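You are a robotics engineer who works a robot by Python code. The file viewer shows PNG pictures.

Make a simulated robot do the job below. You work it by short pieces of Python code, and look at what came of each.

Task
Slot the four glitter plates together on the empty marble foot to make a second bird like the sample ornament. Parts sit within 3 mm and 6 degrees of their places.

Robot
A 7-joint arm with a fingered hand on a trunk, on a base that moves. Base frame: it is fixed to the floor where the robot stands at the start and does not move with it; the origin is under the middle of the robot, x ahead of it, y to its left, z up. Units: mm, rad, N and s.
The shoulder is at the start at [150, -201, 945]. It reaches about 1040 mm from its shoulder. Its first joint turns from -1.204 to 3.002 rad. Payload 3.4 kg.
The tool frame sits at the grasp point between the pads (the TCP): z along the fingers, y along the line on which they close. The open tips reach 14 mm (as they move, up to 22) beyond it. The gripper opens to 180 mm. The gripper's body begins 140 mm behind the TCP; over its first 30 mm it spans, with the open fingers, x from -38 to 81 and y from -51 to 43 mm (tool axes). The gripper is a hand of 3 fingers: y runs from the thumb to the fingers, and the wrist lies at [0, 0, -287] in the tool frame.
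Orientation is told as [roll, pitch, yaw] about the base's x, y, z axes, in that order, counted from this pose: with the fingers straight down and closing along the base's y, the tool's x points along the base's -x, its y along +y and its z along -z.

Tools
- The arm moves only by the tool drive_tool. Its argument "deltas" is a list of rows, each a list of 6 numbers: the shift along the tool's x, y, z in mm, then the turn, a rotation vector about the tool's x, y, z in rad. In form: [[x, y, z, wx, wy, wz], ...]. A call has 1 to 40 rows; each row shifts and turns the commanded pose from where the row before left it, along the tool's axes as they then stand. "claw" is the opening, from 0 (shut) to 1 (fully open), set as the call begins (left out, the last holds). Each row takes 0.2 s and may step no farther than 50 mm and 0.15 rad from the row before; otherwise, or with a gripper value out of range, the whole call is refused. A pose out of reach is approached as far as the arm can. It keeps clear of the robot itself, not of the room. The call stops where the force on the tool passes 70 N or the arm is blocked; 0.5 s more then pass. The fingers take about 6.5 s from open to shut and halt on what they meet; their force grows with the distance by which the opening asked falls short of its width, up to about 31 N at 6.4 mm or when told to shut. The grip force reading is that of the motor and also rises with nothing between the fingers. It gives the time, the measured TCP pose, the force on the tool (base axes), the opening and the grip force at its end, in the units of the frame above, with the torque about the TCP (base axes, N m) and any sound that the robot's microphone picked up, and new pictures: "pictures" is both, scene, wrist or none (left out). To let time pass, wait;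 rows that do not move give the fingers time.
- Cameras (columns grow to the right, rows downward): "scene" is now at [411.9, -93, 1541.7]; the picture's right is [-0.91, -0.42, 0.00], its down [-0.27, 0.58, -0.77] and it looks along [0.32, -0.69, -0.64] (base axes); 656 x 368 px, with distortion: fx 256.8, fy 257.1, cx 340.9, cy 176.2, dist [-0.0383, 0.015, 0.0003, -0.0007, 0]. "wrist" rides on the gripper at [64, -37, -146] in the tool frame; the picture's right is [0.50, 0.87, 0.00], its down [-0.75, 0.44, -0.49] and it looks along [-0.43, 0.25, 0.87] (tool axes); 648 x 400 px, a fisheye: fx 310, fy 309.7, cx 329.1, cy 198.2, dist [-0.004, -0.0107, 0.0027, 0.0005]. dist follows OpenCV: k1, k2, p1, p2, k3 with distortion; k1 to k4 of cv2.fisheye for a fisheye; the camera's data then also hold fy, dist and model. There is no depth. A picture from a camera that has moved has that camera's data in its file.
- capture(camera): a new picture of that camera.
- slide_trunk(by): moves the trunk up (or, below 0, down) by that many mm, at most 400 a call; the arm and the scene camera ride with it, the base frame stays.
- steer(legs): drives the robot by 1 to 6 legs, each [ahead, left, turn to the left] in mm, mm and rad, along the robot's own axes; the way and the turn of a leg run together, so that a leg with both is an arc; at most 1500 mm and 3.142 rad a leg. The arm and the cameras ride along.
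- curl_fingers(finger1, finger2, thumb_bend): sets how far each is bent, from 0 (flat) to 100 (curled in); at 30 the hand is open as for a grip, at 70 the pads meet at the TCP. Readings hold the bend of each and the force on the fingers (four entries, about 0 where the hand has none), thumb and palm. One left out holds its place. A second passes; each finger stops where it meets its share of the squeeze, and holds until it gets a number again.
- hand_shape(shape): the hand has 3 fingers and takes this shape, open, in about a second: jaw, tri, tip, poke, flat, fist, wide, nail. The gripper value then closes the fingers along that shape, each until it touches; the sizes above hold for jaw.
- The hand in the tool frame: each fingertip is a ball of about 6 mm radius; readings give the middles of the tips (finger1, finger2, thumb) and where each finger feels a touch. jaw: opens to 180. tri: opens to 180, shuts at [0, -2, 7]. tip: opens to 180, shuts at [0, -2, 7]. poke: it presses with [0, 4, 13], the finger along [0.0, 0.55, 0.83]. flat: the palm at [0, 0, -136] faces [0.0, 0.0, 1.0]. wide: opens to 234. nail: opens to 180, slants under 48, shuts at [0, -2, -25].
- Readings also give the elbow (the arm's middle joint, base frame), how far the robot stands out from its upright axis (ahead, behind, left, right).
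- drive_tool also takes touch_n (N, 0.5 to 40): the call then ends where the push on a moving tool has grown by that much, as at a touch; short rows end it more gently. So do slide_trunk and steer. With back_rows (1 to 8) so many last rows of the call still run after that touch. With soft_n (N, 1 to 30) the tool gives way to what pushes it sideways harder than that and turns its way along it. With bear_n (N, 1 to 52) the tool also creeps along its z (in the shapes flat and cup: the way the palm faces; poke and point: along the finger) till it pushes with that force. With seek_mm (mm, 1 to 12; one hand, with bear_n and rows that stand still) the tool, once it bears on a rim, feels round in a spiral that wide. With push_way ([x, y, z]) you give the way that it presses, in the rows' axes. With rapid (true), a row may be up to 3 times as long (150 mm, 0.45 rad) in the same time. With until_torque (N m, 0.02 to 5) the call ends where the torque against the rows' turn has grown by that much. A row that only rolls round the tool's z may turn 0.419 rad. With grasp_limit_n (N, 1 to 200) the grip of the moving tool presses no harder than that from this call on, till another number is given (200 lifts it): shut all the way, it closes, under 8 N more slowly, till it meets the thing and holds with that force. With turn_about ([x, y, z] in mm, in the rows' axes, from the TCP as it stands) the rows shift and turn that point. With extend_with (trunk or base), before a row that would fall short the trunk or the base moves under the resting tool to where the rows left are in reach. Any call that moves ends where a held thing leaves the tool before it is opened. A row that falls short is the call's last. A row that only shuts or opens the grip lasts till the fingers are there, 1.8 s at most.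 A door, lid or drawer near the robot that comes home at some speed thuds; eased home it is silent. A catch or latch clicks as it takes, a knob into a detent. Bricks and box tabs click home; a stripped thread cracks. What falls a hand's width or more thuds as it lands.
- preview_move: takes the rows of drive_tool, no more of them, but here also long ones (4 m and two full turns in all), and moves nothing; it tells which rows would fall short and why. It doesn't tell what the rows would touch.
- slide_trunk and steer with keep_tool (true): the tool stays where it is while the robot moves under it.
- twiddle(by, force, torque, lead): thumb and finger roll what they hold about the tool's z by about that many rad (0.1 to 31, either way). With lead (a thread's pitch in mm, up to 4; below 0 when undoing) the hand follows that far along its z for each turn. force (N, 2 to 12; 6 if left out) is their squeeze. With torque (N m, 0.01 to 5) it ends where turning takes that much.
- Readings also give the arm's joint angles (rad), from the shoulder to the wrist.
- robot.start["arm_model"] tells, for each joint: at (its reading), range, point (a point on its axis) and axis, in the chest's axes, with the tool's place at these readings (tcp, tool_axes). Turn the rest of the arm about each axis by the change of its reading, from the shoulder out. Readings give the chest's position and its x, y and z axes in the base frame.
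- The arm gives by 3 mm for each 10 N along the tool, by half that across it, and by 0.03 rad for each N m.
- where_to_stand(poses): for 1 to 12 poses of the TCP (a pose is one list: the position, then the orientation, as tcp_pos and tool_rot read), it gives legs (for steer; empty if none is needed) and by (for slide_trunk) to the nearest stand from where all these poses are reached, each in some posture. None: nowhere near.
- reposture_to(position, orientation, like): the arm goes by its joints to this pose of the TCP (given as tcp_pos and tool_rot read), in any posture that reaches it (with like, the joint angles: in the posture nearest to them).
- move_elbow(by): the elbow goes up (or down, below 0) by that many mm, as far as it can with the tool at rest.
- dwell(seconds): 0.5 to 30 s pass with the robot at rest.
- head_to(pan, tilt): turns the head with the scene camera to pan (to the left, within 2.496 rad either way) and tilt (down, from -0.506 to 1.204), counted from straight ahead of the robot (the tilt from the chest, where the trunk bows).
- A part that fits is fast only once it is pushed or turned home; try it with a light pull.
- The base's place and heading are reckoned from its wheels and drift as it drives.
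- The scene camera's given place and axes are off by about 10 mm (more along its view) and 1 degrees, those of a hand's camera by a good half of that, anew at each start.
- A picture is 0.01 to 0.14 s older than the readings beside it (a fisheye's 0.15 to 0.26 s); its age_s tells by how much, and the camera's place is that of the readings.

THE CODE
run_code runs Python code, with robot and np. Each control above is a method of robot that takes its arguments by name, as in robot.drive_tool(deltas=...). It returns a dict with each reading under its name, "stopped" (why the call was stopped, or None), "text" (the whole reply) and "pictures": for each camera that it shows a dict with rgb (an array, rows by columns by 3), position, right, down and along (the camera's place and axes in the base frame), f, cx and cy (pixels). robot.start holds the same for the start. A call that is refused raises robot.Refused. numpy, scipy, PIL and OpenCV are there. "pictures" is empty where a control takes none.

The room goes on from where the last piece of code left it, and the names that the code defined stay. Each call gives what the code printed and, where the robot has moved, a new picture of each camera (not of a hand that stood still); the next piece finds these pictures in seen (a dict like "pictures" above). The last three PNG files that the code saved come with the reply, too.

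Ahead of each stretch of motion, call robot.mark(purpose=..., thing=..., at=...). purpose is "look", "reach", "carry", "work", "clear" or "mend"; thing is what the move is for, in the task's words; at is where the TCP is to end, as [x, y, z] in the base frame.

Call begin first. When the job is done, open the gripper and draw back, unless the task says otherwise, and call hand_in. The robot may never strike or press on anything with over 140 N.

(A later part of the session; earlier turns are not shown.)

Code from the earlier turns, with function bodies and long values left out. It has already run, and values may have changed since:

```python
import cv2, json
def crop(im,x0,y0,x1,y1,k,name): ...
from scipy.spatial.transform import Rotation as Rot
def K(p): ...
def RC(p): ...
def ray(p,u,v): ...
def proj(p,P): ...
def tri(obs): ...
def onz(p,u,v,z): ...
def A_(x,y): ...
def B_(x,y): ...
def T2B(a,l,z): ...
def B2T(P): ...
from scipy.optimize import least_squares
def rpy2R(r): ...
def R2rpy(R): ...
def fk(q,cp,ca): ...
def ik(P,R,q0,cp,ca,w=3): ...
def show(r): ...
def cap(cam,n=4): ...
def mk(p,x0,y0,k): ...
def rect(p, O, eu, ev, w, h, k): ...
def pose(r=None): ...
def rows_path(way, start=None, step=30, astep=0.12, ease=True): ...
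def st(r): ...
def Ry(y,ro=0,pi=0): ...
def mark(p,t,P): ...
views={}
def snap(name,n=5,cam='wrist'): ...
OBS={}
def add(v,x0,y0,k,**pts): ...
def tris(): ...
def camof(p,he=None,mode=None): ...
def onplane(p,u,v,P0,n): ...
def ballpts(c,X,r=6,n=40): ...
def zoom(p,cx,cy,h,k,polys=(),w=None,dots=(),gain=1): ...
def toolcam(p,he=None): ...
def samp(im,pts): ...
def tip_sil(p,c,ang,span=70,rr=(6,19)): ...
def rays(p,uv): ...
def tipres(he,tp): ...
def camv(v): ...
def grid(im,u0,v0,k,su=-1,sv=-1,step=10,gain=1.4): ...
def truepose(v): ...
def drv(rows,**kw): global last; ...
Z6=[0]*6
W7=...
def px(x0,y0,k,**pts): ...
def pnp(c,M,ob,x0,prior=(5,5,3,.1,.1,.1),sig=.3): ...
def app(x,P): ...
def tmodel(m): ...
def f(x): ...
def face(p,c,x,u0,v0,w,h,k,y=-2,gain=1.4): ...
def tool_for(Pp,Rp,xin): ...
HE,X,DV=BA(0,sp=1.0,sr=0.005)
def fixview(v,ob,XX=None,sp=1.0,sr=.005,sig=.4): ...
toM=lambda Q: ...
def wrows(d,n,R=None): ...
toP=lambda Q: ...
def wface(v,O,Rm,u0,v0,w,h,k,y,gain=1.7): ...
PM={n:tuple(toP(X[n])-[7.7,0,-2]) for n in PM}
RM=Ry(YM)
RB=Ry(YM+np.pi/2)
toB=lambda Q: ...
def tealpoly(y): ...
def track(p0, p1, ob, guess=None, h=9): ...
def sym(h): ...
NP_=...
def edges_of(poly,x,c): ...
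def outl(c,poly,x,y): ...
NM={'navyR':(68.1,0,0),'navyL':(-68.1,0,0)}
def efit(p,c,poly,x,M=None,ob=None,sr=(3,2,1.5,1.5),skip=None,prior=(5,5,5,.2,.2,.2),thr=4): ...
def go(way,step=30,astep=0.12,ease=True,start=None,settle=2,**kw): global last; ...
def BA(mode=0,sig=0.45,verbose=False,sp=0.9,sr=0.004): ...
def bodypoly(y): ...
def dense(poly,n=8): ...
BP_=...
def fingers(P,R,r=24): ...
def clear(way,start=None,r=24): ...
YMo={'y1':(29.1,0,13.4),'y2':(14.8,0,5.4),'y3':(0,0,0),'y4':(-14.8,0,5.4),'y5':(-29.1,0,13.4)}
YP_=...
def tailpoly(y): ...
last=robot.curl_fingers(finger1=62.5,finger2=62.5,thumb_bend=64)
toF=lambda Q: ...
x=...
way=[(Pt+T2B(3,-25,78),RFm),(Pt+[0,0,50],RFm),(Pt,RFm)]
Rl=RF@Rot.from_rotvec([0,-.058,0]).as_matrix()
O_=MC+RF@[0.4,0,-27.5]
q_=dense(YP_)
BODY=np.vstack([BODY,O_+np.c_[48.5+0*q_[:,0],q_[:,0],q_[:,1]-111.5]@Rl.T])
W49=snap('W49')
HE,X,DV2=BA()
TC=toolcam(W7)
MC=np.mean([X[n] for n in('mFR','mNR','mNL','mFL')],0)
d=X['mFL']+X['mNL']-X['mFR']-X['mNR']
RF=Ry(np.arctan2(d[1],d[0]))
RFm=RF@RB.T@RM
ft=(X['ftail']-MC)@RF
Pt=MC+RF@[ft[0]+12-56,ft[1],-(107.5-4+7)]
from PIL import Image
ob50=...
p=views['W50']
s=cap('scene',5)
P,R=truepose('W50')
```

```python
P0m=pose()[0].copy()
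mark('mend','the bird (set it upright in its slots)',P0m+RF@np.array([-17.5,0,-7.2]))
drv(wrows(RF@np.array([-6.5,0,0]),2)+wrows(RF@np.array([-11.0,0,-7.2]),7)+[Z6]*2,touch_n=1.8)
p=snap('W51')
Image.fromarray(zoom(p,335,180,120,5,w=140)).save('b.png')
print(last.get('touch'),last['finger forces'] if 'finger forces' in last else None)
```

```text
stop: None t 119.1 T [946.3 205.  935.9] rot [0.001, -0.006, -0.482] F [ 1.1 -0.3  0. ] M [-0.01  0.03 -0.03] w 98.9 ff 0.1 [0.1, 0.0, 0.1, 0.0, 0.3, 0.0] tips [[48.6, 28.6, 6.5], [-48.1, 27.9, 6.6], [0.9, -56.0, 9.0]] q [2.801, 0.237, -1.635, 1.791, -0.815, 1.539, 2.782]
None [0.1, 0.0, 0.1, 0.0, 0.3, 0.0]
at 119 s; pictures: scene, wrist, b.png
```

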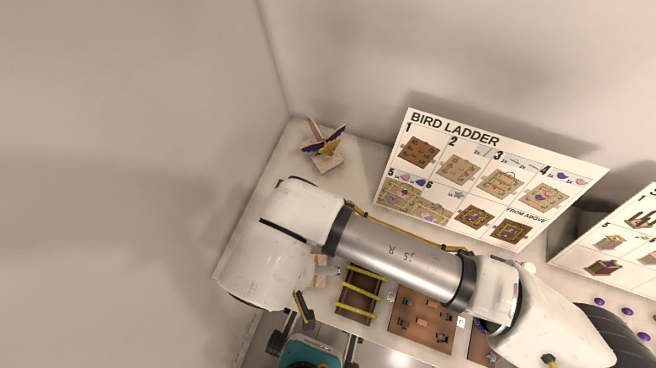

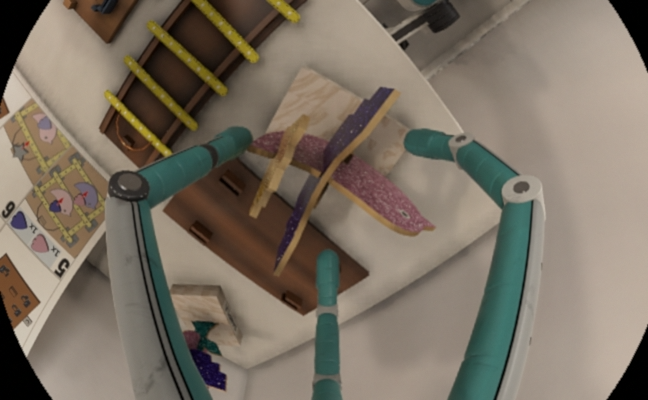

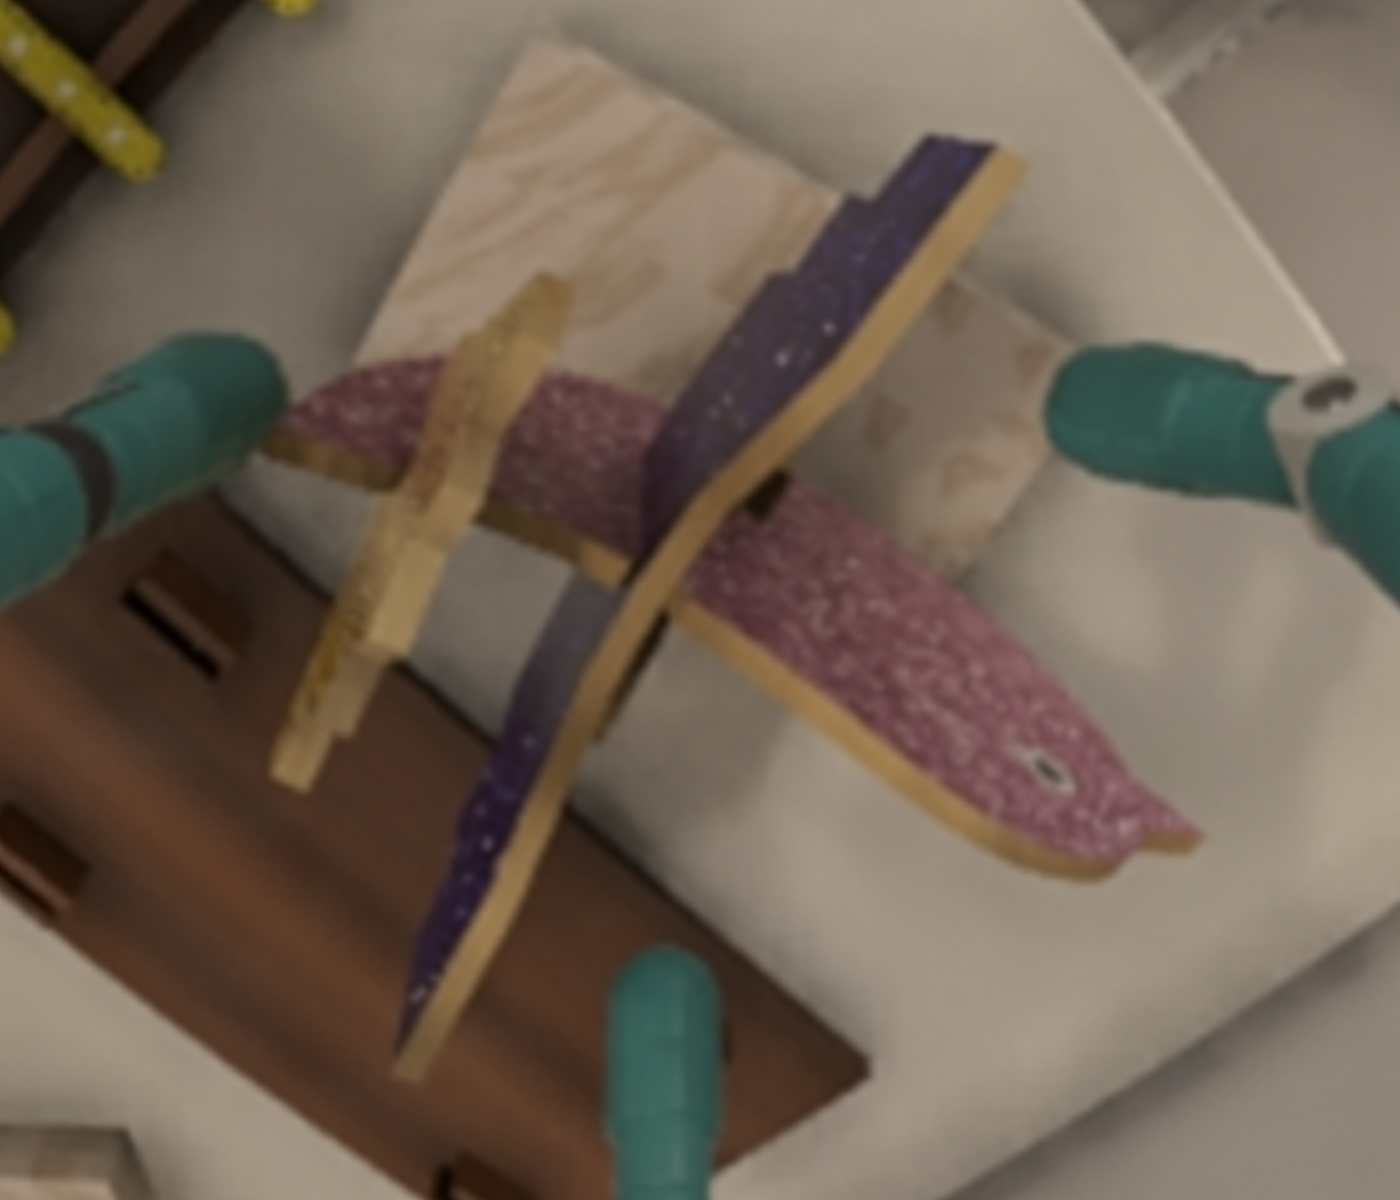

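```python
def measure(v,stat,mov,yaw=False):
    fixview(v,stat)
    c=camv(v)
    ns=list(mov);Q=np.array([(X[n]-MC)@RF for n in ns]);uv=np.array([mov[n] for n in ns])
    piv=np.array([0,0,-45.5])
    def T(d,Q): return (Q-piv)@Rot.from_rotvec([d[4],d[0],d[3]]).as_matrix().T+piv+[d[1],0,d[2]]
    def f(d): return np.r_[(proj(c,MC+T(d,Q)@RF.T)-uv).ravel()/.4,d[2]/.3,d[3]/.02,d[4]/.01]
    o=least_squares(f,np.zeros(5),x_scale='jac')
    print('pitch deg',np.degrees(o.x[0]).round(2),'dx,dz',o.x[1:3].round(2),'yaw,roll',np.degrees(o.x[3:]).round(2),'res',(o.fun[:-3]*.4).round(1))
    for n in ['ftail','fwR','fwL','fbeak','feye','fy3']:print(n,T(o.x,((X[n]-MC)@RF)[None])[0].round(1),end=' ')
    print()
    return o.x
# more static points, taken from W50
c50=camv('W50')
X['rackFR2']=onz(c50,346/2,439/2,X['rackFL'][2]);print(B2T(X['rackFR2']),B2T(X['rackFR']),B2T(X['rackFL']))
st50={n:tuple(proj(c50,X[n])[0]) for n in('mNR','rackFL','rackFR2')}
DV['W51']=DV['W50'].copy()
st51=track(views['W50'],views['W51'],st50,{n:proj(camv('W51'),X[n])[0] for n in st50})
g=px(195,60,5,fwR=(1013,153),fwL=(407,1078),fbeak=(1200,842),feye=(1047,770))
mv51=track(views['W50'],views['W51'],{n:ob50[n] for n in g},g,h=6)
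measure('W51',st51,mv51);measure('W51',st51,{n:mv51[n] for n in('fbeak','feye')})
measure('W50',st50,{n:ob50[n] for n in g})
P,R=truepose('W51');print(toF(P),[toF(P+R@t) for t in views['W51']['tips']]);print(last['text'])
```

```text
[1153.528  141.198  806.873] [1036.751  138.378  802.858] [1033.631  374.57   806.873]
mNR [-0.5   2.75] 0.94; rackFL [0.   1.75] 1.0; rackFR2 [1.   2.25] 0.91; 
fwR [0.5  0.25] 0.97; fwL [-0.75  0.25] 0.97; fbeak [-0.25  1.25] 0.97; feye [-0.25 -0.25] 0.89; 
W51 [-1.119 -1.121  1.07 ] [-4.29  -2.515 -1.947] [ 0.1 -0.1  0.3  0.  -0.5  0. ]
pitch deg 7.44 dx,dz [-3.22 -0.27] yaw,roll [0.24 0.18] res [-0.   0.   0.2 -0.5 -0.  -0.3  0.   0.4]
ftail [  60.4    1.  -115.7] fwR [  10.8   67.4 -122.5] fwL [  10.1  -68.1 -122.6] fbeak [-82.1  -0.3 -87. ] feye [-48.3   1.8 -95.4] fy3 [  40.3   -0.2 -142. ] 
W51 [-1.119 -1.121  1.07 ] [-4.29  -2.515 -1.947] [ 0.1 -0.1  0.3  0.  -0.5  0. ]
pitch deg 6.79 dx,dz [-3.48  0.03] yaw,roll [0.22 0.31] res [ 0.1 -0.1 -0.1  0.2]
ftail [  60.9    1.1 -114.7] fwR [  11.5   67.5 -121.8] fwL [  10.6  -67.9 -122.3] fbeak [-81.9  -0.1 -87.6] feye [-47.9   1.9 -95.6] fy3 [  41.1   -0.  -141.2] 
W50 [ 0.345 -0.081  0.846] [ 0.265 -4.872  1.233] [-0.  -0.   0.1  0.1 -0.1  0.1]
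pitch deg 0.0 dx,dz [0.19 0.28] yaw,roll [-0.01  0.12] res [ 0.  -0.  -0.3  0.2  0.1 -0.2  0.1  0.3]
ftail [  72.3    0.6 -106.4] fwR [  24.3   67.2 -119.5] fwL [  23.   -68.3 -119.6] fbeak [-72.7   0.  -96.3] feye [ -38.     1.9 -100.2] fy3 [  55.8   -0.6 -135. ] 
[  10.6    1.1 -118.3] [array([ -18.2,   49.6, -111.3]), array([ -17.1,  -47.1, -111.9]), array([  66.6,    2.1, -109.5])]
t: 119.1
tcp_pos: [818.5, -517.3, 935.9]
tool_rot: [0.001, -0.006, -0.482]
force: [0.6, -1.0, 0.0]
mean force: [-0.12, -0.37, 0.21]
torque: [0.01, 0.03, -0.03]
grip_width: 98.9
finger_force: 0.1
shape: jaw
bend: [48.0, 48.0, 48.0]
finger forces: [0.1, 0.0, 0.1, 0.0, 0.3, 0.0]
fingertips: [[48.6, 28.6, 6.5], [-48.1, 27.9, 6.6], [0.9, -56.0, 9.0]]
joint angles: [2.801, 0.237, -1.635, 1.791, -0.815, 1.539, 2.782]
elbow: [576.5, -779.5, 1214.6]
joints allow a turn about the tool's z of: [0.349, -5.934]
trunk travel left (down, up): [-63.0, 479.0]
robot x, y, heading: [465.2, -297.7, -0.78]
stands out: [526.0, 281.0, 267.0, 320.0]
chest position: [556.8, -396.2, 956.1]
chest axes: [[0.6381, -0.6324, -0.4391], [0.7046, 0.7096, 0.0021], [0.3102, -0.3108, 0.8984]]
head pan, tilt: [0.353, 1.199]
at 119 s; pictures: none, as the robot has not moved
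```

```python
mark('mend','the bird (let it settle upright)',pose()[0]+RF@np.array([15,0,7.2]))
drv(wrows(RF@np.array([11.0,0,7.2]),16)+wrows(RF@np.array([4,0,0]),2)+[Z6]*2)
p=snap('W52')
Image.fromarray(zoom(p,335,180,120,5,w=140)).save('b.png')
print(last.get('touch'))
```

```text
stop: None t 123.2 T [951.8 189.3 929.7] rot [0.001, -0.006, -0.482] F [ 0.   0.  -0.5] M [-0.01 -0.01  0.  ] w 98.8 ff 0.1 [0.0, 0.0, 0.0, 0.0, 0.0, 0.0] tips [[48.6, 28.6, 6.5], [-48.1, 27.9, 6.6], [0.9, -56.0, 9.0]] q [2.787, 0.276, -1.644, 1.822, -0.831, 1.536, 2.775]
None
at 123 s; pictures: scene, wrist, b.png
```

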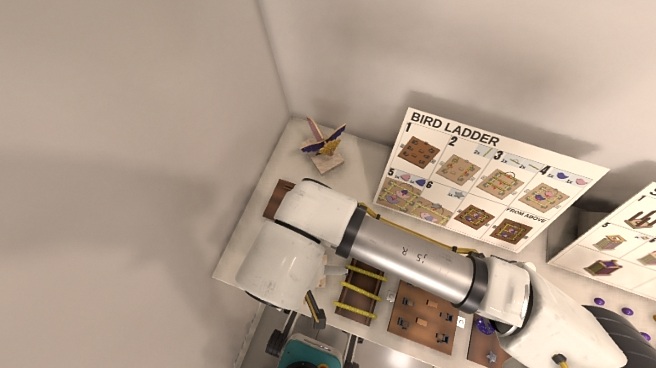

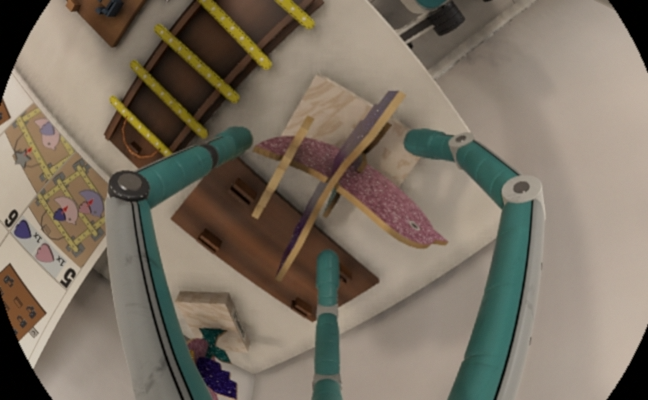

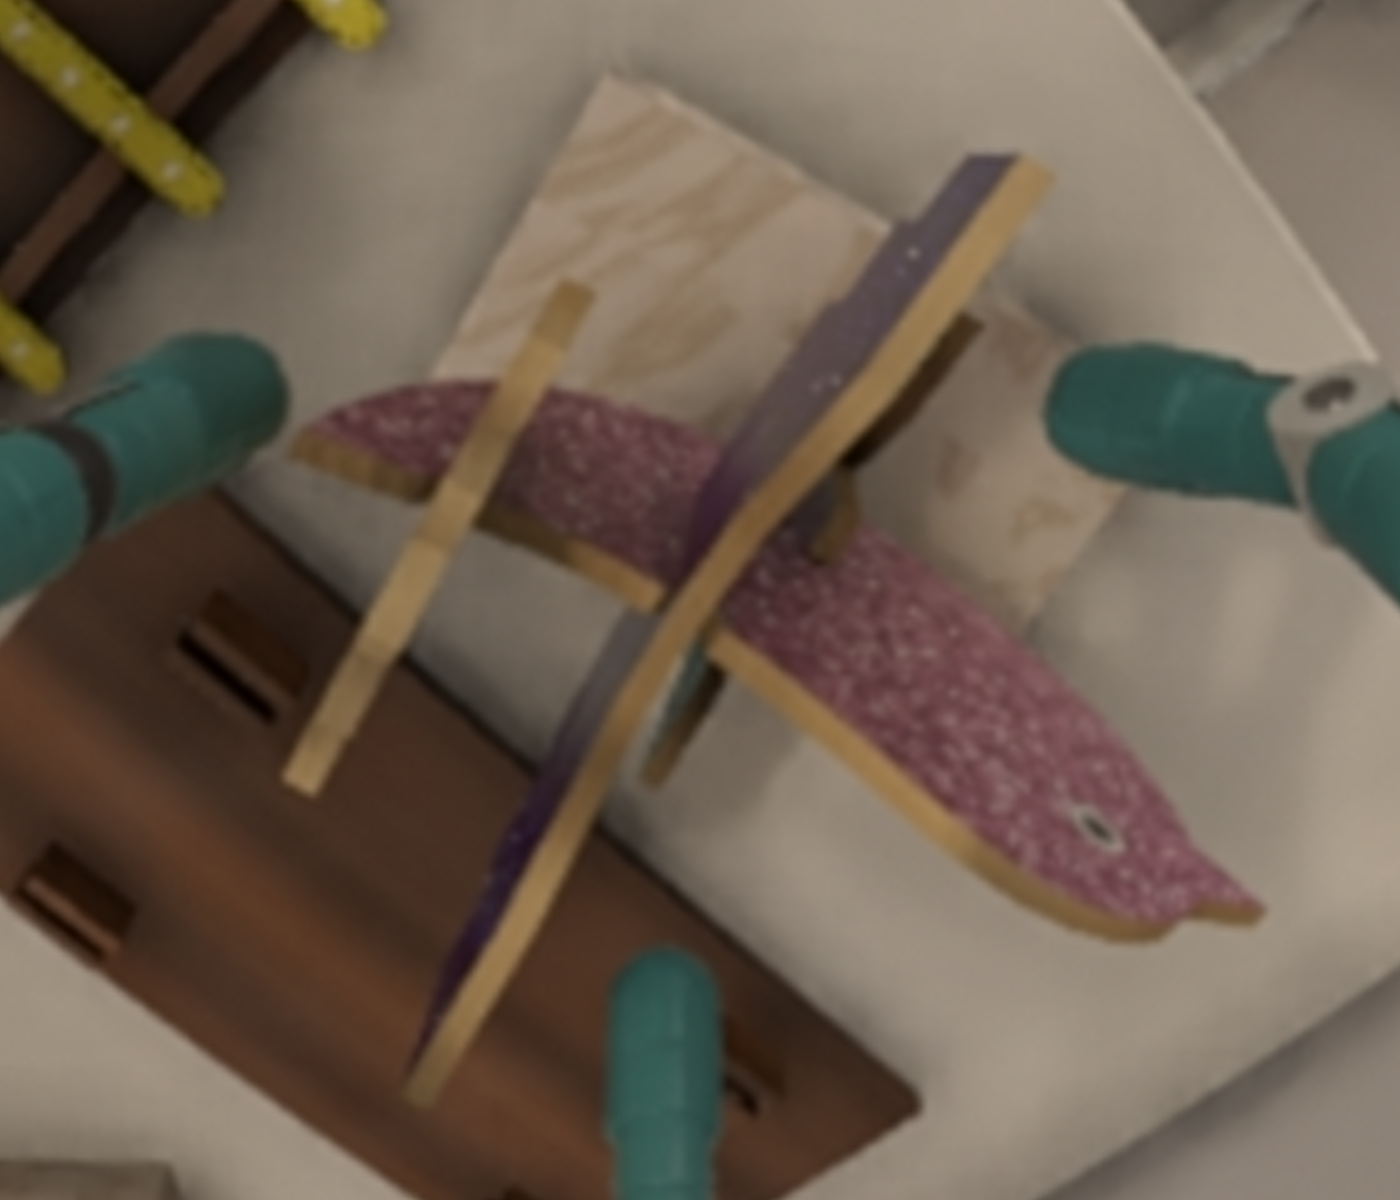

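```python
DV['W52']=DV['W50'].copy()
st52=track(views['W50'],views['W52'],st50,{n:proj(camv('W52'),X[n])[0] for n in st50})
g=px(195,60,5,fwR=(1040,165),fwL=(418,1102),fbeak=(1262,915),feye=(1097,826),ftail=(293,448),fy5=(299,788))
mv52=track(views['W50'],views['W52'],{n:ob50[n] for n in g},g,h=6)
measure('W52',st52,mv52);measure('W52',st52,{n:mv52[n] for n in('fbeak','feye','ftail')})
t52=track(views['W50'],views['W52'],{'ftL':ob50['ftL'],'ftR':px(195,60,5,a=(985,335))['a']},px(195,60,5,ftL=(650,783),ftR=(975,320)),h=4)
for v,o in(('W50',{'ftL':ob50['ftL'],'ftR':px(195,60,5,a=(985,335))['a']}),('W52',px(195,60,5,ftL=(650,783),ftR=(975,320)))):
    print([toF(onz(camv(v),*o[n],MC[2]+62)) for n in o])
```

```text
mNR [-3.5  1. ] 0.94; rackFL [-1.5   0.75] 1.0; rackFR2 [-1.5  0.5] 1.0; 
fwR [-0.5  0. ] 0.97; fwL [-0.25 -0.25] 0.99; fbeak [-0.25  1.  ] 0.99; feye [-0.25  0.  ] 0.91; ftail [ 4.   -1.75] 0.66; fy5 [-0.25  0.5 ] 0.99; 
W52 [-1.642  1.214  0.661] [-0.535 -2.712 -0.657] [ 0.4 -0.2 -0.2 -0.1 -0.1  0.4]
pitch deg -0.26 dx,dz [-1.03  0.17] yaw,roll [-0.12  0.08] res [ 0.7  0.   0.4 -0.2  0.2  0.1  0.3  0.5 -2.2  0.8  1.1 -1.4]
ftail [  71.4    0.5 -106.1] fwR [  23.6   67.1 -119.6] fwL [  22.   -68.4 -119.6] fbeak [-73.6   0.1 -96.8] feye [ -39.     2.  -100.5] fy3 [  55.    -0.7 -134.9] 
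W52 [-1.642  1.214  0.661] [-0.535 -2.712 -0.657] [ 0.4 -0.2 -0.2 -0.1 -0.1  0.4]
pitch deg 0.69 dx,dz [-0.76  0.25] yaw,roll [0.67 0.51] res [-0.3 -0.1  0.7  0.4 -0.3 -0.1]
ftail [  70.6    1.9 -107.2] fwR [  21.7   68.  -119.4] fwL [  22.   -67.5 -120.4] fbeak [-74.2  -0.5 -95.5] feye [-39.7   1.8 -99.8] fy3 [  53.8    0.7 -135.7] 
ftL [0.25 0.  ] 0.94; ftR [-2.   -0.25] 0.95; 
[array([  3.3, -43. , -62. ]), array([  3.2,  42.6, -62. ])]
[array([  2.8, -43. , -62. ]), array([  2.2,  43.1, -62. ])]
at 123 s; pictures: none, as the robot has not moved
```

```python
for n in ['sm1','sm2','swL','seye','sbeak','sy3','mNR','mFR','mFL','mNL','slotN','slotF','fwR','fwL','feye','fbeak','fy3','ftail','ftL','ftR','mtL','mtR','mfL','mpL','mpR','tealL','tealR','footL','footR','prL','prR','btail','bbeak','ctail','cbeak','ceye','cwR','cwL']:
    print(n,B2T(X[n]).round(1),toF(X[n]),list(OBS.get(n,{})))
print(TC)
print(toF(onz(camv('W51'),*px(195,60,5,a=(592,738))['a'],MC[2]+62)))
# which views show the sample best
for v in views:
    c=camv(v);q=(X['swL']-c['position'])@RC(c);uv=proj(c,X['swL'])[0]
    if q[2]>0 and 0<uv[0]<648 and 0<uv[1]<400: print(v,np.linalg.norm(q).round(),uv.round(),B2T(c['position']).round())
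```

```text
sm1 [1268.8  217.7  817.2] [  91.9 -312.4    1.5] ['W3', 'W2', 'W1', 'W10', 'W48']
sm2 [1203.7  264.6  819.4] [  28.  -263.8   -0.7] ['W3', 'W2', 'W1', 'W4', 'W5', 'W10', 'W48']
swL [1209.4  316.9  938.5] [ -20.3 -284.5 -119.8] ['W1', 'W2', 'W4', 'W5', 'W10', 'W48']
seye [1299.1  324.6  913.5] [  -1.6 -372.6  -94.7] ['W4', 'W5', 'W9', 'W3', 'W10', 'W19']
sbeak [1320.6  352.3  906.2] [ -21.7 -401.3  -87.5] ['W4', 'W5', 'W9', 'W3', 'W10', 'W19']
sy3 [1242.   248.   958.4] [  55.  -295.6 -139.7] ['W48', 'W33']
mNR [922.3 145.1 818.2] [60.2 40.2  0.5] ['W1', 'W2', 'W3', 'W4', 'W5', 'W10', 'W15', 'W19', 'W29', 'W33', 'W34', 'W37', 'W42', 'W46', 'W47', 'W48', 'W49']
mFR [999.  169.  819.5] [ 59.7 -40.2  -0.8] ['W1', 'W2', 'W3', 'W4', 'W5', 'W10', 'W14', 'W19', 'W7', 'W29', 'W28', 'W33', 'W34', 'W37', 'W41', 'W42', 'W48', 'W49']
mFL [963.9 283.5 818.6] [-60.1 -40.1   0.1] ['W1', 'W2', 'W4', 'W5', 'W7', 'W6', 'W15', 'W14', 'W19', 'W33', 'W34', 'W40', 'W42', 'W46', 'W47']
mNL [887.4 259.9 818.5] [-59.8  40.1   0.2] ['W3', 'W4', 'W5', 'W15', 'W14', 'W19', 'W34', 'W37', 'W42']
slotN [929.1 210.  819.6] [ 0.  14.7 -0.9] ['W1', 'W2', 'W3', 'W4', 'W5', 'W10']
slotF [957.9 218.7 819.7] [  0.2 -15.4  -1. ] ['W1', 'W2', 'W3', 'W4', 'W5', 'W10']
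fwR [886.1 171.7 938.6] [  24.1   67.  -119.9] ['W46', 'W47', 'W48', 'W49']
fwL [1015.3  212.5  938.5] [  22.8  -68.4 -119.8] ['W46', 'W47', 'W48', 'W49']
feye [930.3 250.4 919.2] [ -38.2    1.8 -100.5] ['W49', 'W47', 'W46', 'W48']
fbeak [922.  284.1 915.3] [-72.8  -0.1 -96.6] ['W46', 'W47', 'W48', 'W49']
fy3 [960.1 161.4 954. ] [  55.6   -0.7 -135.3] ['W46', 'W48']
ftail [963.7 145.2 925.3] [  72.2    0.5 -106.6] ['W49', 'W47']
ftL [984.4 223.4 883.3] [  3.4 -42.1 -64.5] ['W49', 'W47']
ftR [902.9 199.7 877.9] [  2.3  42.8 -59.2] ['W49', 'W47']
mtL [985.6 227.4 877. ] [ -0.1 -44.3 -58.3] ['W15', 'W14', 'W19']
mtR [901.4 201.3 877. ] [  0.3  43.8 -58.3] ['W15', 'W14', 'W19']
mfL [965.8 221.9 818.8] [ -0.6 -23.9  -0.1] ['W15', 'W14', 'W28', 'W40']
mpL [955.2 218.  883.4] [  0.  -12.6 -64.7] ['W15', 'W14', 'W19']
mpR [932.2 211.3 882. ] [ -0.3  11.4 -63.3] ['W15', 'W14']
tealL [1132.9  381.8  879.8] [-104.8 -230.4  -61.1] ['W3', 'W1', 'W4', 'W5', 'W6']
tealR [1134.6  294.9  879.4] [ -21.2 -206.6  -60.7] ['W1', 'W2', 'W3', 'W4', 'W5', 'W6']
footL [1133.8  360.8  825.2] [ -84.4 -225.1   -6.5] ['W3', 'W4', 'W5', 'W6']
footR [1134.3  314.7  821.5] [ -40.2 -212.    -2.8] ['W1', 'W2', 'W3', 'W4', 'W5', 'W6']
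prL [1133.6  349.8  886.2] [ -73.9 -221.7  -67.5] ['W2', 'W3', 'W4', 'W5', 'W6']
prR [1133.9  326.8  885. ] [ -51.9 -215.2  -66.3] ['W2', 'W3', 'W4', 'W5', 'W6']
btail [960.4 155.6 929.9] [  61.2    0.7 -111.2] ['W29', 'W28', 'W33', 'W34']
bbeak [919.9 294.6 902.9] [-83.5  -1.2 -84.2] ['W28', 'W34']
ctail [961.9 150.  926. ] [  67.     0.9 -107.3] ['W37', 'W40', 'W42']
cbeak [920.9 291.8 906.6] [-80.6  -1.3 -87.9] ['W38', 'W41', 'W42']
ceye [932.3 258.6 913.5] [-45.5  -2.5 -94.8] ['W38', 'W40', 'W41']
cwR [883.  178.2 938.6] [  17.    68.1 -119.9] ['W37', 'W38', 'W40', 'W42']
cwL [1013.   217.4  938.9] [  17.5  -67.7 -120.2] ['W37', 'W40', 'W41']
{'position': array([  68.765,  -40.705, -151.796]), 'right': array([ 0.51 ,  0.86 , -0.003]), 'down': array([-0.753,  0.444, -0.486]), 'along': array([-0.416,  0.25 ,  0.874]), 'f': 310.0, 'cx': 329.1, 'cy': 198.2, 'fy': 309.7, 'dist': array([-0.004, -0.011,  0.003,  0.001]), 'model': 'fisheye', 'age_s': 0.241, 'rgb': array([[[1, 0, 0],
        [0, 0, 0],
        [0, 0, 0],
        ...,
        [0, 0, 0],
        [0, 0, 0],
        [1, 0, 0]],

       [[0, 0, 0],
        [0, 0, 0],
        [0, 0, 0],
        ...,
        [0, 1, 1],
        [0, 0, 0],
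        [0, 0, 0]],

       [[0, 0, 0],
        [0, 0, 0],
        [0, 0, 0],
        ...,
        [0, 0, 0],
        [0, 0, 0],
        [0, 0, 0]],

       ...,

       [[0, 0, 0],
        [0, 0, 0],
        [0, 0, 0],
        ...,
        [1, 0, 1],
        [0, 1, 1],
        [0, 0, 0]],

       [[0, 1, 0],
        [0, 0, 0],
        [0, 0, 0],
        ...,
        [0, 0, 0],
        [1, 0, 0],
        [0, 0, 1]],

       [[0, 1, 0],
        [0, 1, 1],
        [0, 1, 1],
        ...,
        [0, 0, 0],
        [0, 0, 0],
        [0, 0, 0]]], shape=(400, 648, 3), dtype=uint8), 'tcp': (array([0., 0., 0.]), array([[1., 0., 0.],
       [0., 1., 0.],
       [0., 0., 1.]])), 'tips': array([[ 1.1,  3.3,  5.5],
       [-3.6,  3.1,  5.3],
       [-1. , -7. ,  4.8]])}
[ -1.2 -43.1 -62. ]
W1 538.0 [405. 334.] [ 907.  -11. 1239.]
W2 399.0 [232. 363.] [ 929.  106. 1128.]
W3 280.0 [144. 251.] [1047.  173. 1116.]
W4 171.0 [214.  94.] [1170.  266. 1097.]
W5 120.0 [184. 103.] [1173.  274. 1045.]
W6 97.0 [136. 121.] [1171.  273. 1015.]
W7 94.0 [132. 125.] [1171.  273. 1013.]
W8 191.0 [214.  67.] [1159.  272. 1117.]
W9 192.0 [215.  66.] [1158.  272. 1118.]
W10 354.0 [ 89. 360.] [ 920.  141. 1040.]
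W11 342.0 [ 42. 336.] [ 921.  160. 1035.]
W12 338.0 [ 33. 347.] [ 920.  161. 1017.]
W13 338.0 [ 31. 347.] [ 920.  161. 1017.]
W14 337.0 [ 27. 338.] [ 918.  170. 1019.]
W15 178.0 [80. 31.] [1094.  272. 1066.]
W16 144.0 [13. 55.] [1099.  268. 1018.]
W17 146.0 [ 7. 59.] [1096.  267. 1017.]
W18 146.0 [ 6. 59.] [1096.  267. 1017.]
W19 230.0 [99. 54.] [1075.  248. 1112.]
W29 195.0 [143. 270.] [1175.  164. 1055.]
W30 165.0 [107. 344.] [1179.  166.  999.]
W31 165.0 [101. 344.] [1176.  166.  997.]
W32 165.0 [101. 345.] [1176.  167.  997.]
W33 237.0 [146. 201.] [1146.  166. 1110.]
W34 366.0 [241. 357.] [ 936.  156. 1122.]
W35 364.0 [244. 365.] [ 931.  159. 1111.]
W36 346.0 [238. 397.] [ 934.  157. 1072.]
W37 347.0 [239. 394.] [ 932.  158. 1075.]
W38 243.0 [ 36. 277.] [1099.  140. 1064.]
W39 224.0 [  0. 307.] [1099.  141. 1021.]
W41 300.0 [ 97. 220.] [1099.  139. 1154.]
W42 399.0 [254. 399.] [ 932.  119. 1148.]
W47 411.0 [257. 390.] [ 931.  119. 1166.]
W48 499.0 [298. 381.] [ 943.  -42. 1161.]
W49 411.0 [246. 367.] [ 897.  129. 1130.]
W51 392.0 [227. 391.] [ 890.  145. 1088.]
W52 392.0 [238. 398.] [ 895.  131. 1082.]
at 123 s; pictures: none, as the robot has not moved
```

```python
last=robot.dwell(seconds=3);st(last)
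p=snap('W53',8)
pts=dict(px(195,60,5,fwR=(1040,165),fwL=(418,1102),fbeak=(1262,915),feye=(1097,826),fy5=(299,788),fy1=(577,287),ftL=(650,783),ftR=(975,320),mNR=(610,72),rackFL=(922,1105)))
def ecc(p0,p1,uv,h=8):
    k=4;t=np.arange(-h*k,h*k+1)/k
    def patch(p,c):
        U,V=np.meshgrid(c[0]+t,c[1]+t);from scipy.ndimage import map_coordinates
        a=np.stack([map_coordinates(p['rgb'][...,i].astype(float),[V,U],order=1) for i in range(3)],-1);a=a-a.mean((0,1));return a/np.linalg.norm(a)
    A=patch(p0,uv)
    return least_squares(lambda d:(patch(p1,np.array(uv)+d)-A).ravel(),[.01,.01],diff_step=None,x_scale=.1).x
for n in pts: print(n,ecc(views['W52'],p,pts[n]).round(2))
ims=[]
for v in ['W3','W10','W2']:
    uv=proj(camv(v),MC)[0];ims.append(zoom(views[v],uv[0],uv[1],30,8))
Image.fromarray(np.hstack(ims)).save('a.png')
ims=[]
for v in ['W50','W51','W53']:
    c=camv(v);F=lambda q:MC+np.array(q,float)@RF.T
    uv=proj(c,F([0,0,-60]))[0];ims.append(zoom(views[v],uv[0],uv[1],60,7,w=45,gain=1.6,polys=[proj(c,F([[0,-44,-58.3],[0,44,-58.3]]))]))
Image.fromarray(np.hstack(ims)).save('b.png')
```

```text
stop: None t 126.2 T [951.7 189.3 929.7] rot [0.001, -0.006, -0.482] F [0.3 0.8 0.2] M [-0.01  0.02  0.04] w 98.8 ff 0.1 [0.1, 0.0, 0.0, 0.0, 0.0, 0.0] tips [[48.6, 28.6, 6.5], [-48.1, 27.9, 6.6], [0.9, -56.0, 9.0]] q [2.787, 0.276, -1.644, 1.822, -0.831, 1.536, 2.775]
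fwR [0.08 0.82]
fwL [0.06 0.68]
fbeak [-0.3  0.7]
feye [-0.08  0.85]
fy5 [-0.06  0.94]
fy1 [0.04 0.83]
ftL [-0.49  1.43]
ftR [0.17 0.77]
mNR [0.27 0.56]
rackFL [-0.01  0.5 ]
at 126 s; pictures: scene, wrist, a.png, b.png
```

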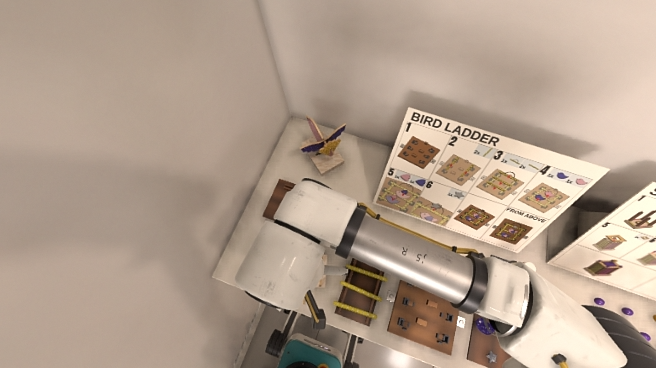

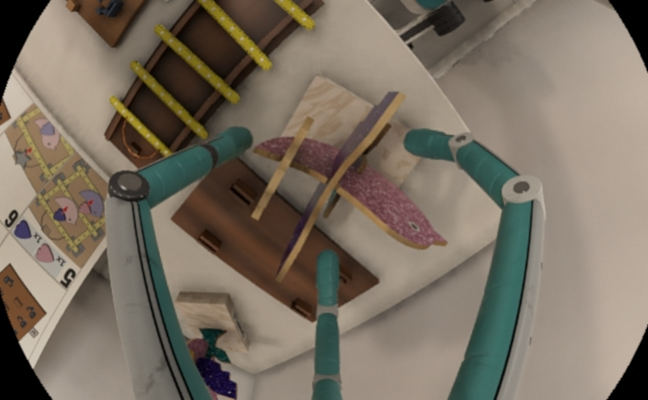

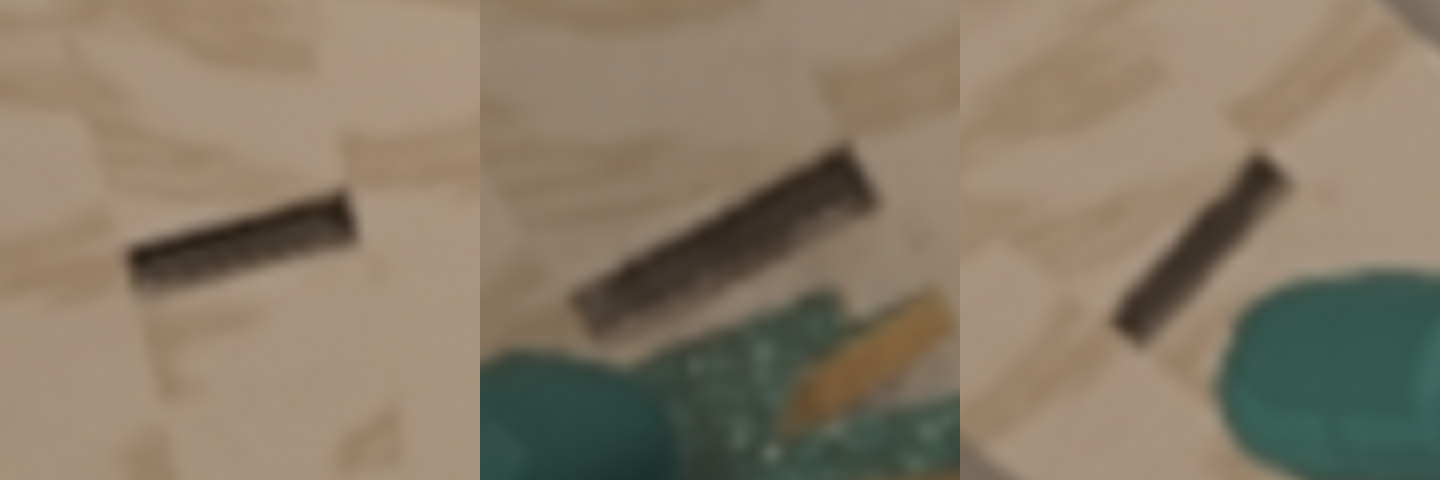

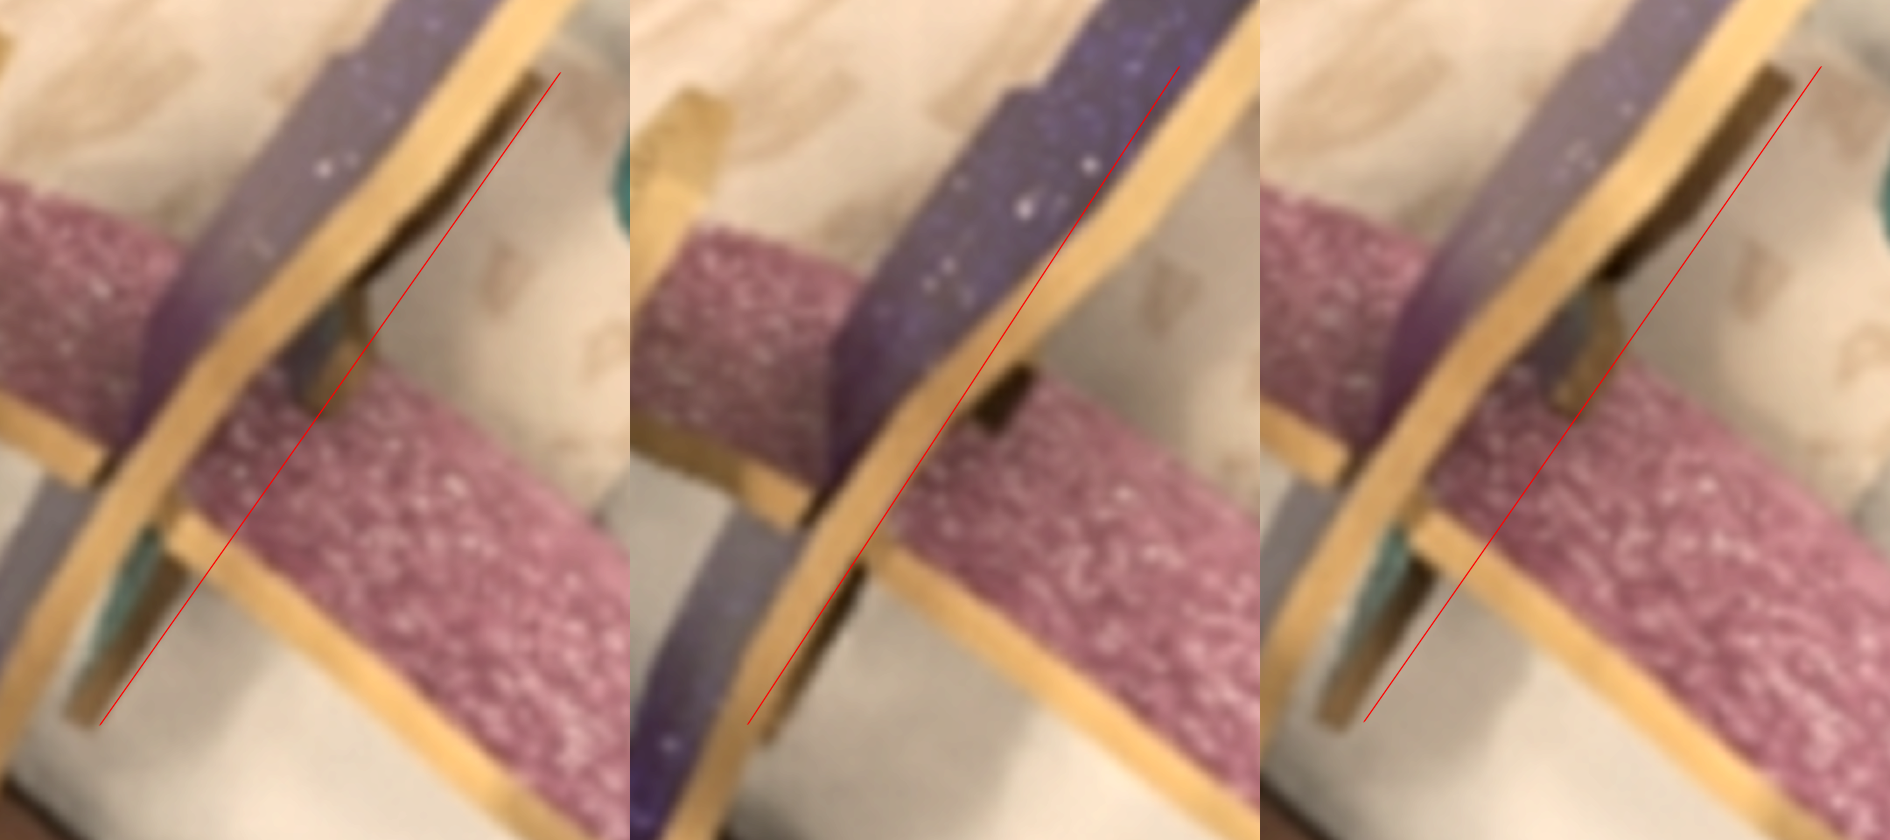

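```python
mark('mend','the bird (set it upright in its slots)',pose()[0]+RF@np.array([-24,0,-10]))
drv(wrows(RF@np.array([-4.5,0,3.0]),1)+wrows(RF@np.array([-11.5,0,-8.2]),4)+wrows(RF@np.array([-4.5,0,-2.9]),3)+wrows(RF@np.array([-3.5,0,-1.9]),5)+[Z6]*2,touch_n=1.5)
p=snap('W54')
Image.fromarray(zoom(p,335,175,120,5,w=140)).save('b.png')
print(last.get('touch'));print(last['text'])
```

```text
stop: stopped in row 8: the force on the tool changed by as much as was asked; the commanded pose now lies on the row's line, as far along as the tool got t 128.4 T [945.8 206.9 935.4] rot [0.001, -0.006, -0.482] F [ 0.5 -2.2 -0.6] M [ 0.03 -0.    0.01] w 98.8 ff 0.2 [0.0, 0.1, 0.0, 0.0, 1.9, 0.0] tips [[48.6, 28.6, 6.5], [-48.1, 27.9, 6.6], [0.1, -57.5, 6.6]] q [2.798, 0.23, -1.634, 1.787, -0.817, 1.536, 2.787]
[None, None, [0.3, -52.4, 7.3]]
t: 128.4
tcp_pos: [819.4, -515.6, 935.4]
tool_rot: [0.001, -0.006, -0.482]
force: [-1.2, -1.9, -0.6]
torque: [0.02, -0.02, 0.01]
grip_width: 98.8
finger_force: 0.2
shape: jaw
bend: [48.0, 48.0, 48.0]
finger forces: [0.0, 0.1, 0.0, 0.0, 1.9, 0.0]
fingertips: [[48.6, 28.6, 6.5], [-48.1, 27.9, 6.6], [0.1, -57.5, 6.6]]
touch: [-, -, [0.3, -52.4, 7.3]]
joint angles: [2.798, 0.23, -1.634, 1.787, -0.817, 1.536, 2.787]
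elbow: [580.1, -777.9, 1212.9]
joints allow a turn about the tool's z of: [0.349, -5.934]
trunk travel left (down, up): [-64.0, 479.0]
robot x, y, heading: [465.2, -297.7, -0.78]
stands out: [527.0, 281.0, 267.0, 317.0]
chest position: [556.7, -396.5, 956.1]
chest axes: [[0.6382, -0.6323, -0.4392], [0.7046, 0.7096, 0.0023], [0.3101, -0.311, 0.8984]]
head pan, tilt: [0.353, 1.199]
stopped in row 8: the force on the tool changed by as much as was asked; the commanded pose now lies on the row's line, as far along as the tool got
at 128 s; pictures: scene, wrist, b.png
```

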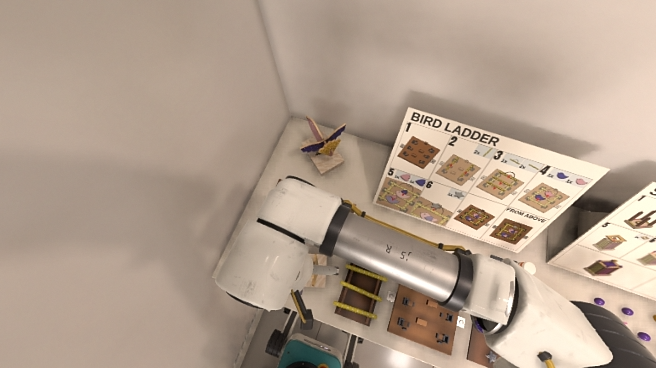

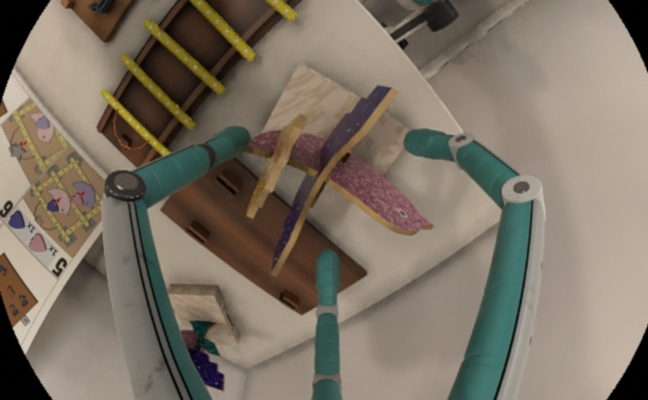

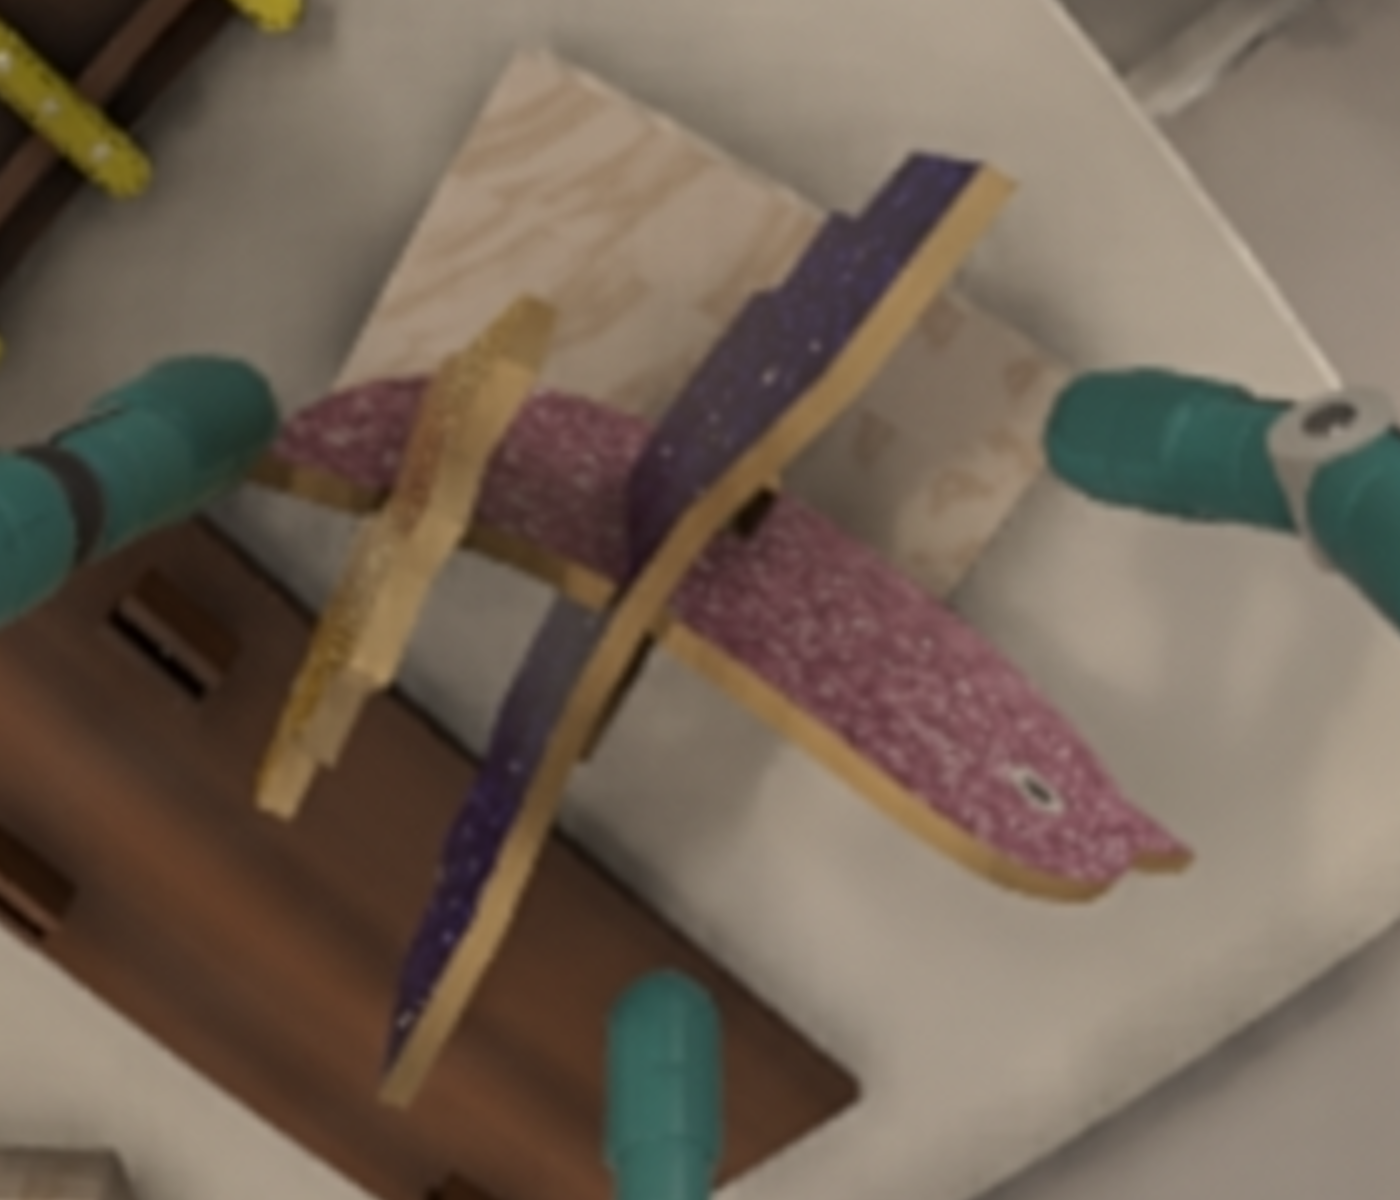

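```python
DV['W54']=DV['W51'].copy()
st54=track(views['W51'],views['W54'],st51,{n:proj(camv('W54'),X[n])[0] for n in st50})
g=px(195,55,5,fwR=(1002,174),fwL=(392,1104),fbeak=(1190,862),feye=(1037,791))
mv54=track(views['W51'],views['W54'],mv51,g,h=6);measure('W54',st54,mv54)
mark('mend','the bird (let it settle)',pose()[0]+RF@np.array([17,0,6]))
drv(wrows(RF@np.array([2,0,0]),2)+wrows(RF@np.array([11.0,0,6.0]),14)+wrows(RF@np.array([4,0,0]),2)+[Z6]*3)
p=snap('W55',8)
Image.fromarray(zoom(p,335,180,120,5,w=140)).save('b.png')
DV['W55']=DV['W50'].copy()
st55=track(views['W50'],p,st50,{n:proj(camv('W55'),X[n])[0] for n in st50});fixview('W55',st55)
ns=['fwR','fwL','fbeak','feye']
mv55=track(views['W50'],p,{n:ob50[n] for n in ns},{n:proj(camv('W55'),X[n])[0] for n in ns},h=6);measure('W55',st55,mv55)
print(last.get('touch'))
```

```text
mNR [-1.25 -1.25] 0.91; rackFL [-1.   -0.25] 1.0; rackFR2 [-0.5  -0.25] 1.0; 
fwR [ 0.   -0.25] 0.99; fwL [-0.25 -0.25] 0.98; fbeak [0. 1.] 0.99; feye [-0.25 -0.5 ] 0.97; 
W54 [-0.924  0.058  0.644] [-3.078 -1.229 -2.163] [ 0.1  0.2  0.4 -0.1 -0.6 -0.1]
pitch deg 7.89 dx,dz [-3.81 -0.3 ] yaw,roll [ 0.14 -0.3 ] res [ 0.  -0.1  0.2 -0.5 -0.  -0.4  0.   0.4]
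ftail [  59.3    0.3 -116.3] fwR [   9.7   66.7 -123.2] fwL [   8.8  -68.8 -122.1] fbeak [-83.   -0.5 -86.4] feye [-49.2   1.4 -95. ] fy3 [  38.9   -1.1 -142.4] 
stop: None t 132.8 T [950.9 190.6 929.9] rot [0.001, -0.006, -0.482] F [ 0.3 -0.  -0.1] M [ 0.02  0.01 -0.02] w 97.9 ff 0.0 [0.0, 0.0, 0.1, 0.1, 0.1, 0.0] tips [[48.6, 28.6, 6.5], [-48.1, 27.9, 6.6], [0.1, -56.0, 7.0]] q [2.786, 0.272, -1.641, 1.82, -0.833, 1.538, 2.777]
mNR [-2.25  1.5 ] 0.93; rackFL [-1.   1.5] 1.0; rackFR2 [-1.  1.] 1.0; 
W55 [-1.232  0.513  0.363] [-2.628 -1.94   0.389] [ 0.3 -0.2 -0.1 -0.2 -0.1  0.3]
fwR [0. 1.] 0.98; fwL [0.75 0.75] 0.99; fbeak [0.5  0.25] 0.99; feye [0.5  0.25] 0.93; 
W55 [-1.232  0.513  0.363] [-2.628 -1.94   0.389] [ 0.3 -0.2 -0.1 -0.2 -0.1  0.3]
pitch deg 0.05 dx,dz [-0.38 -0.09] yaw,roll [-0.24 -0.21] res [ 0.  -0.   0.1 -0.1  0.  -0.1 -0.   0.1]
ftail [  71.7    0.  -106.8] fwR [  24.    66.7 -120.3] fwL [  22.1  -68.8 -119.6] fbeak [-73.3   0.  -96.6] feye [ -38.7    1.8 -100.6] fy3 [  55.1   -1.3 -135.4] 
None
at 133 s; pictures: scene, wrist, b.png
```

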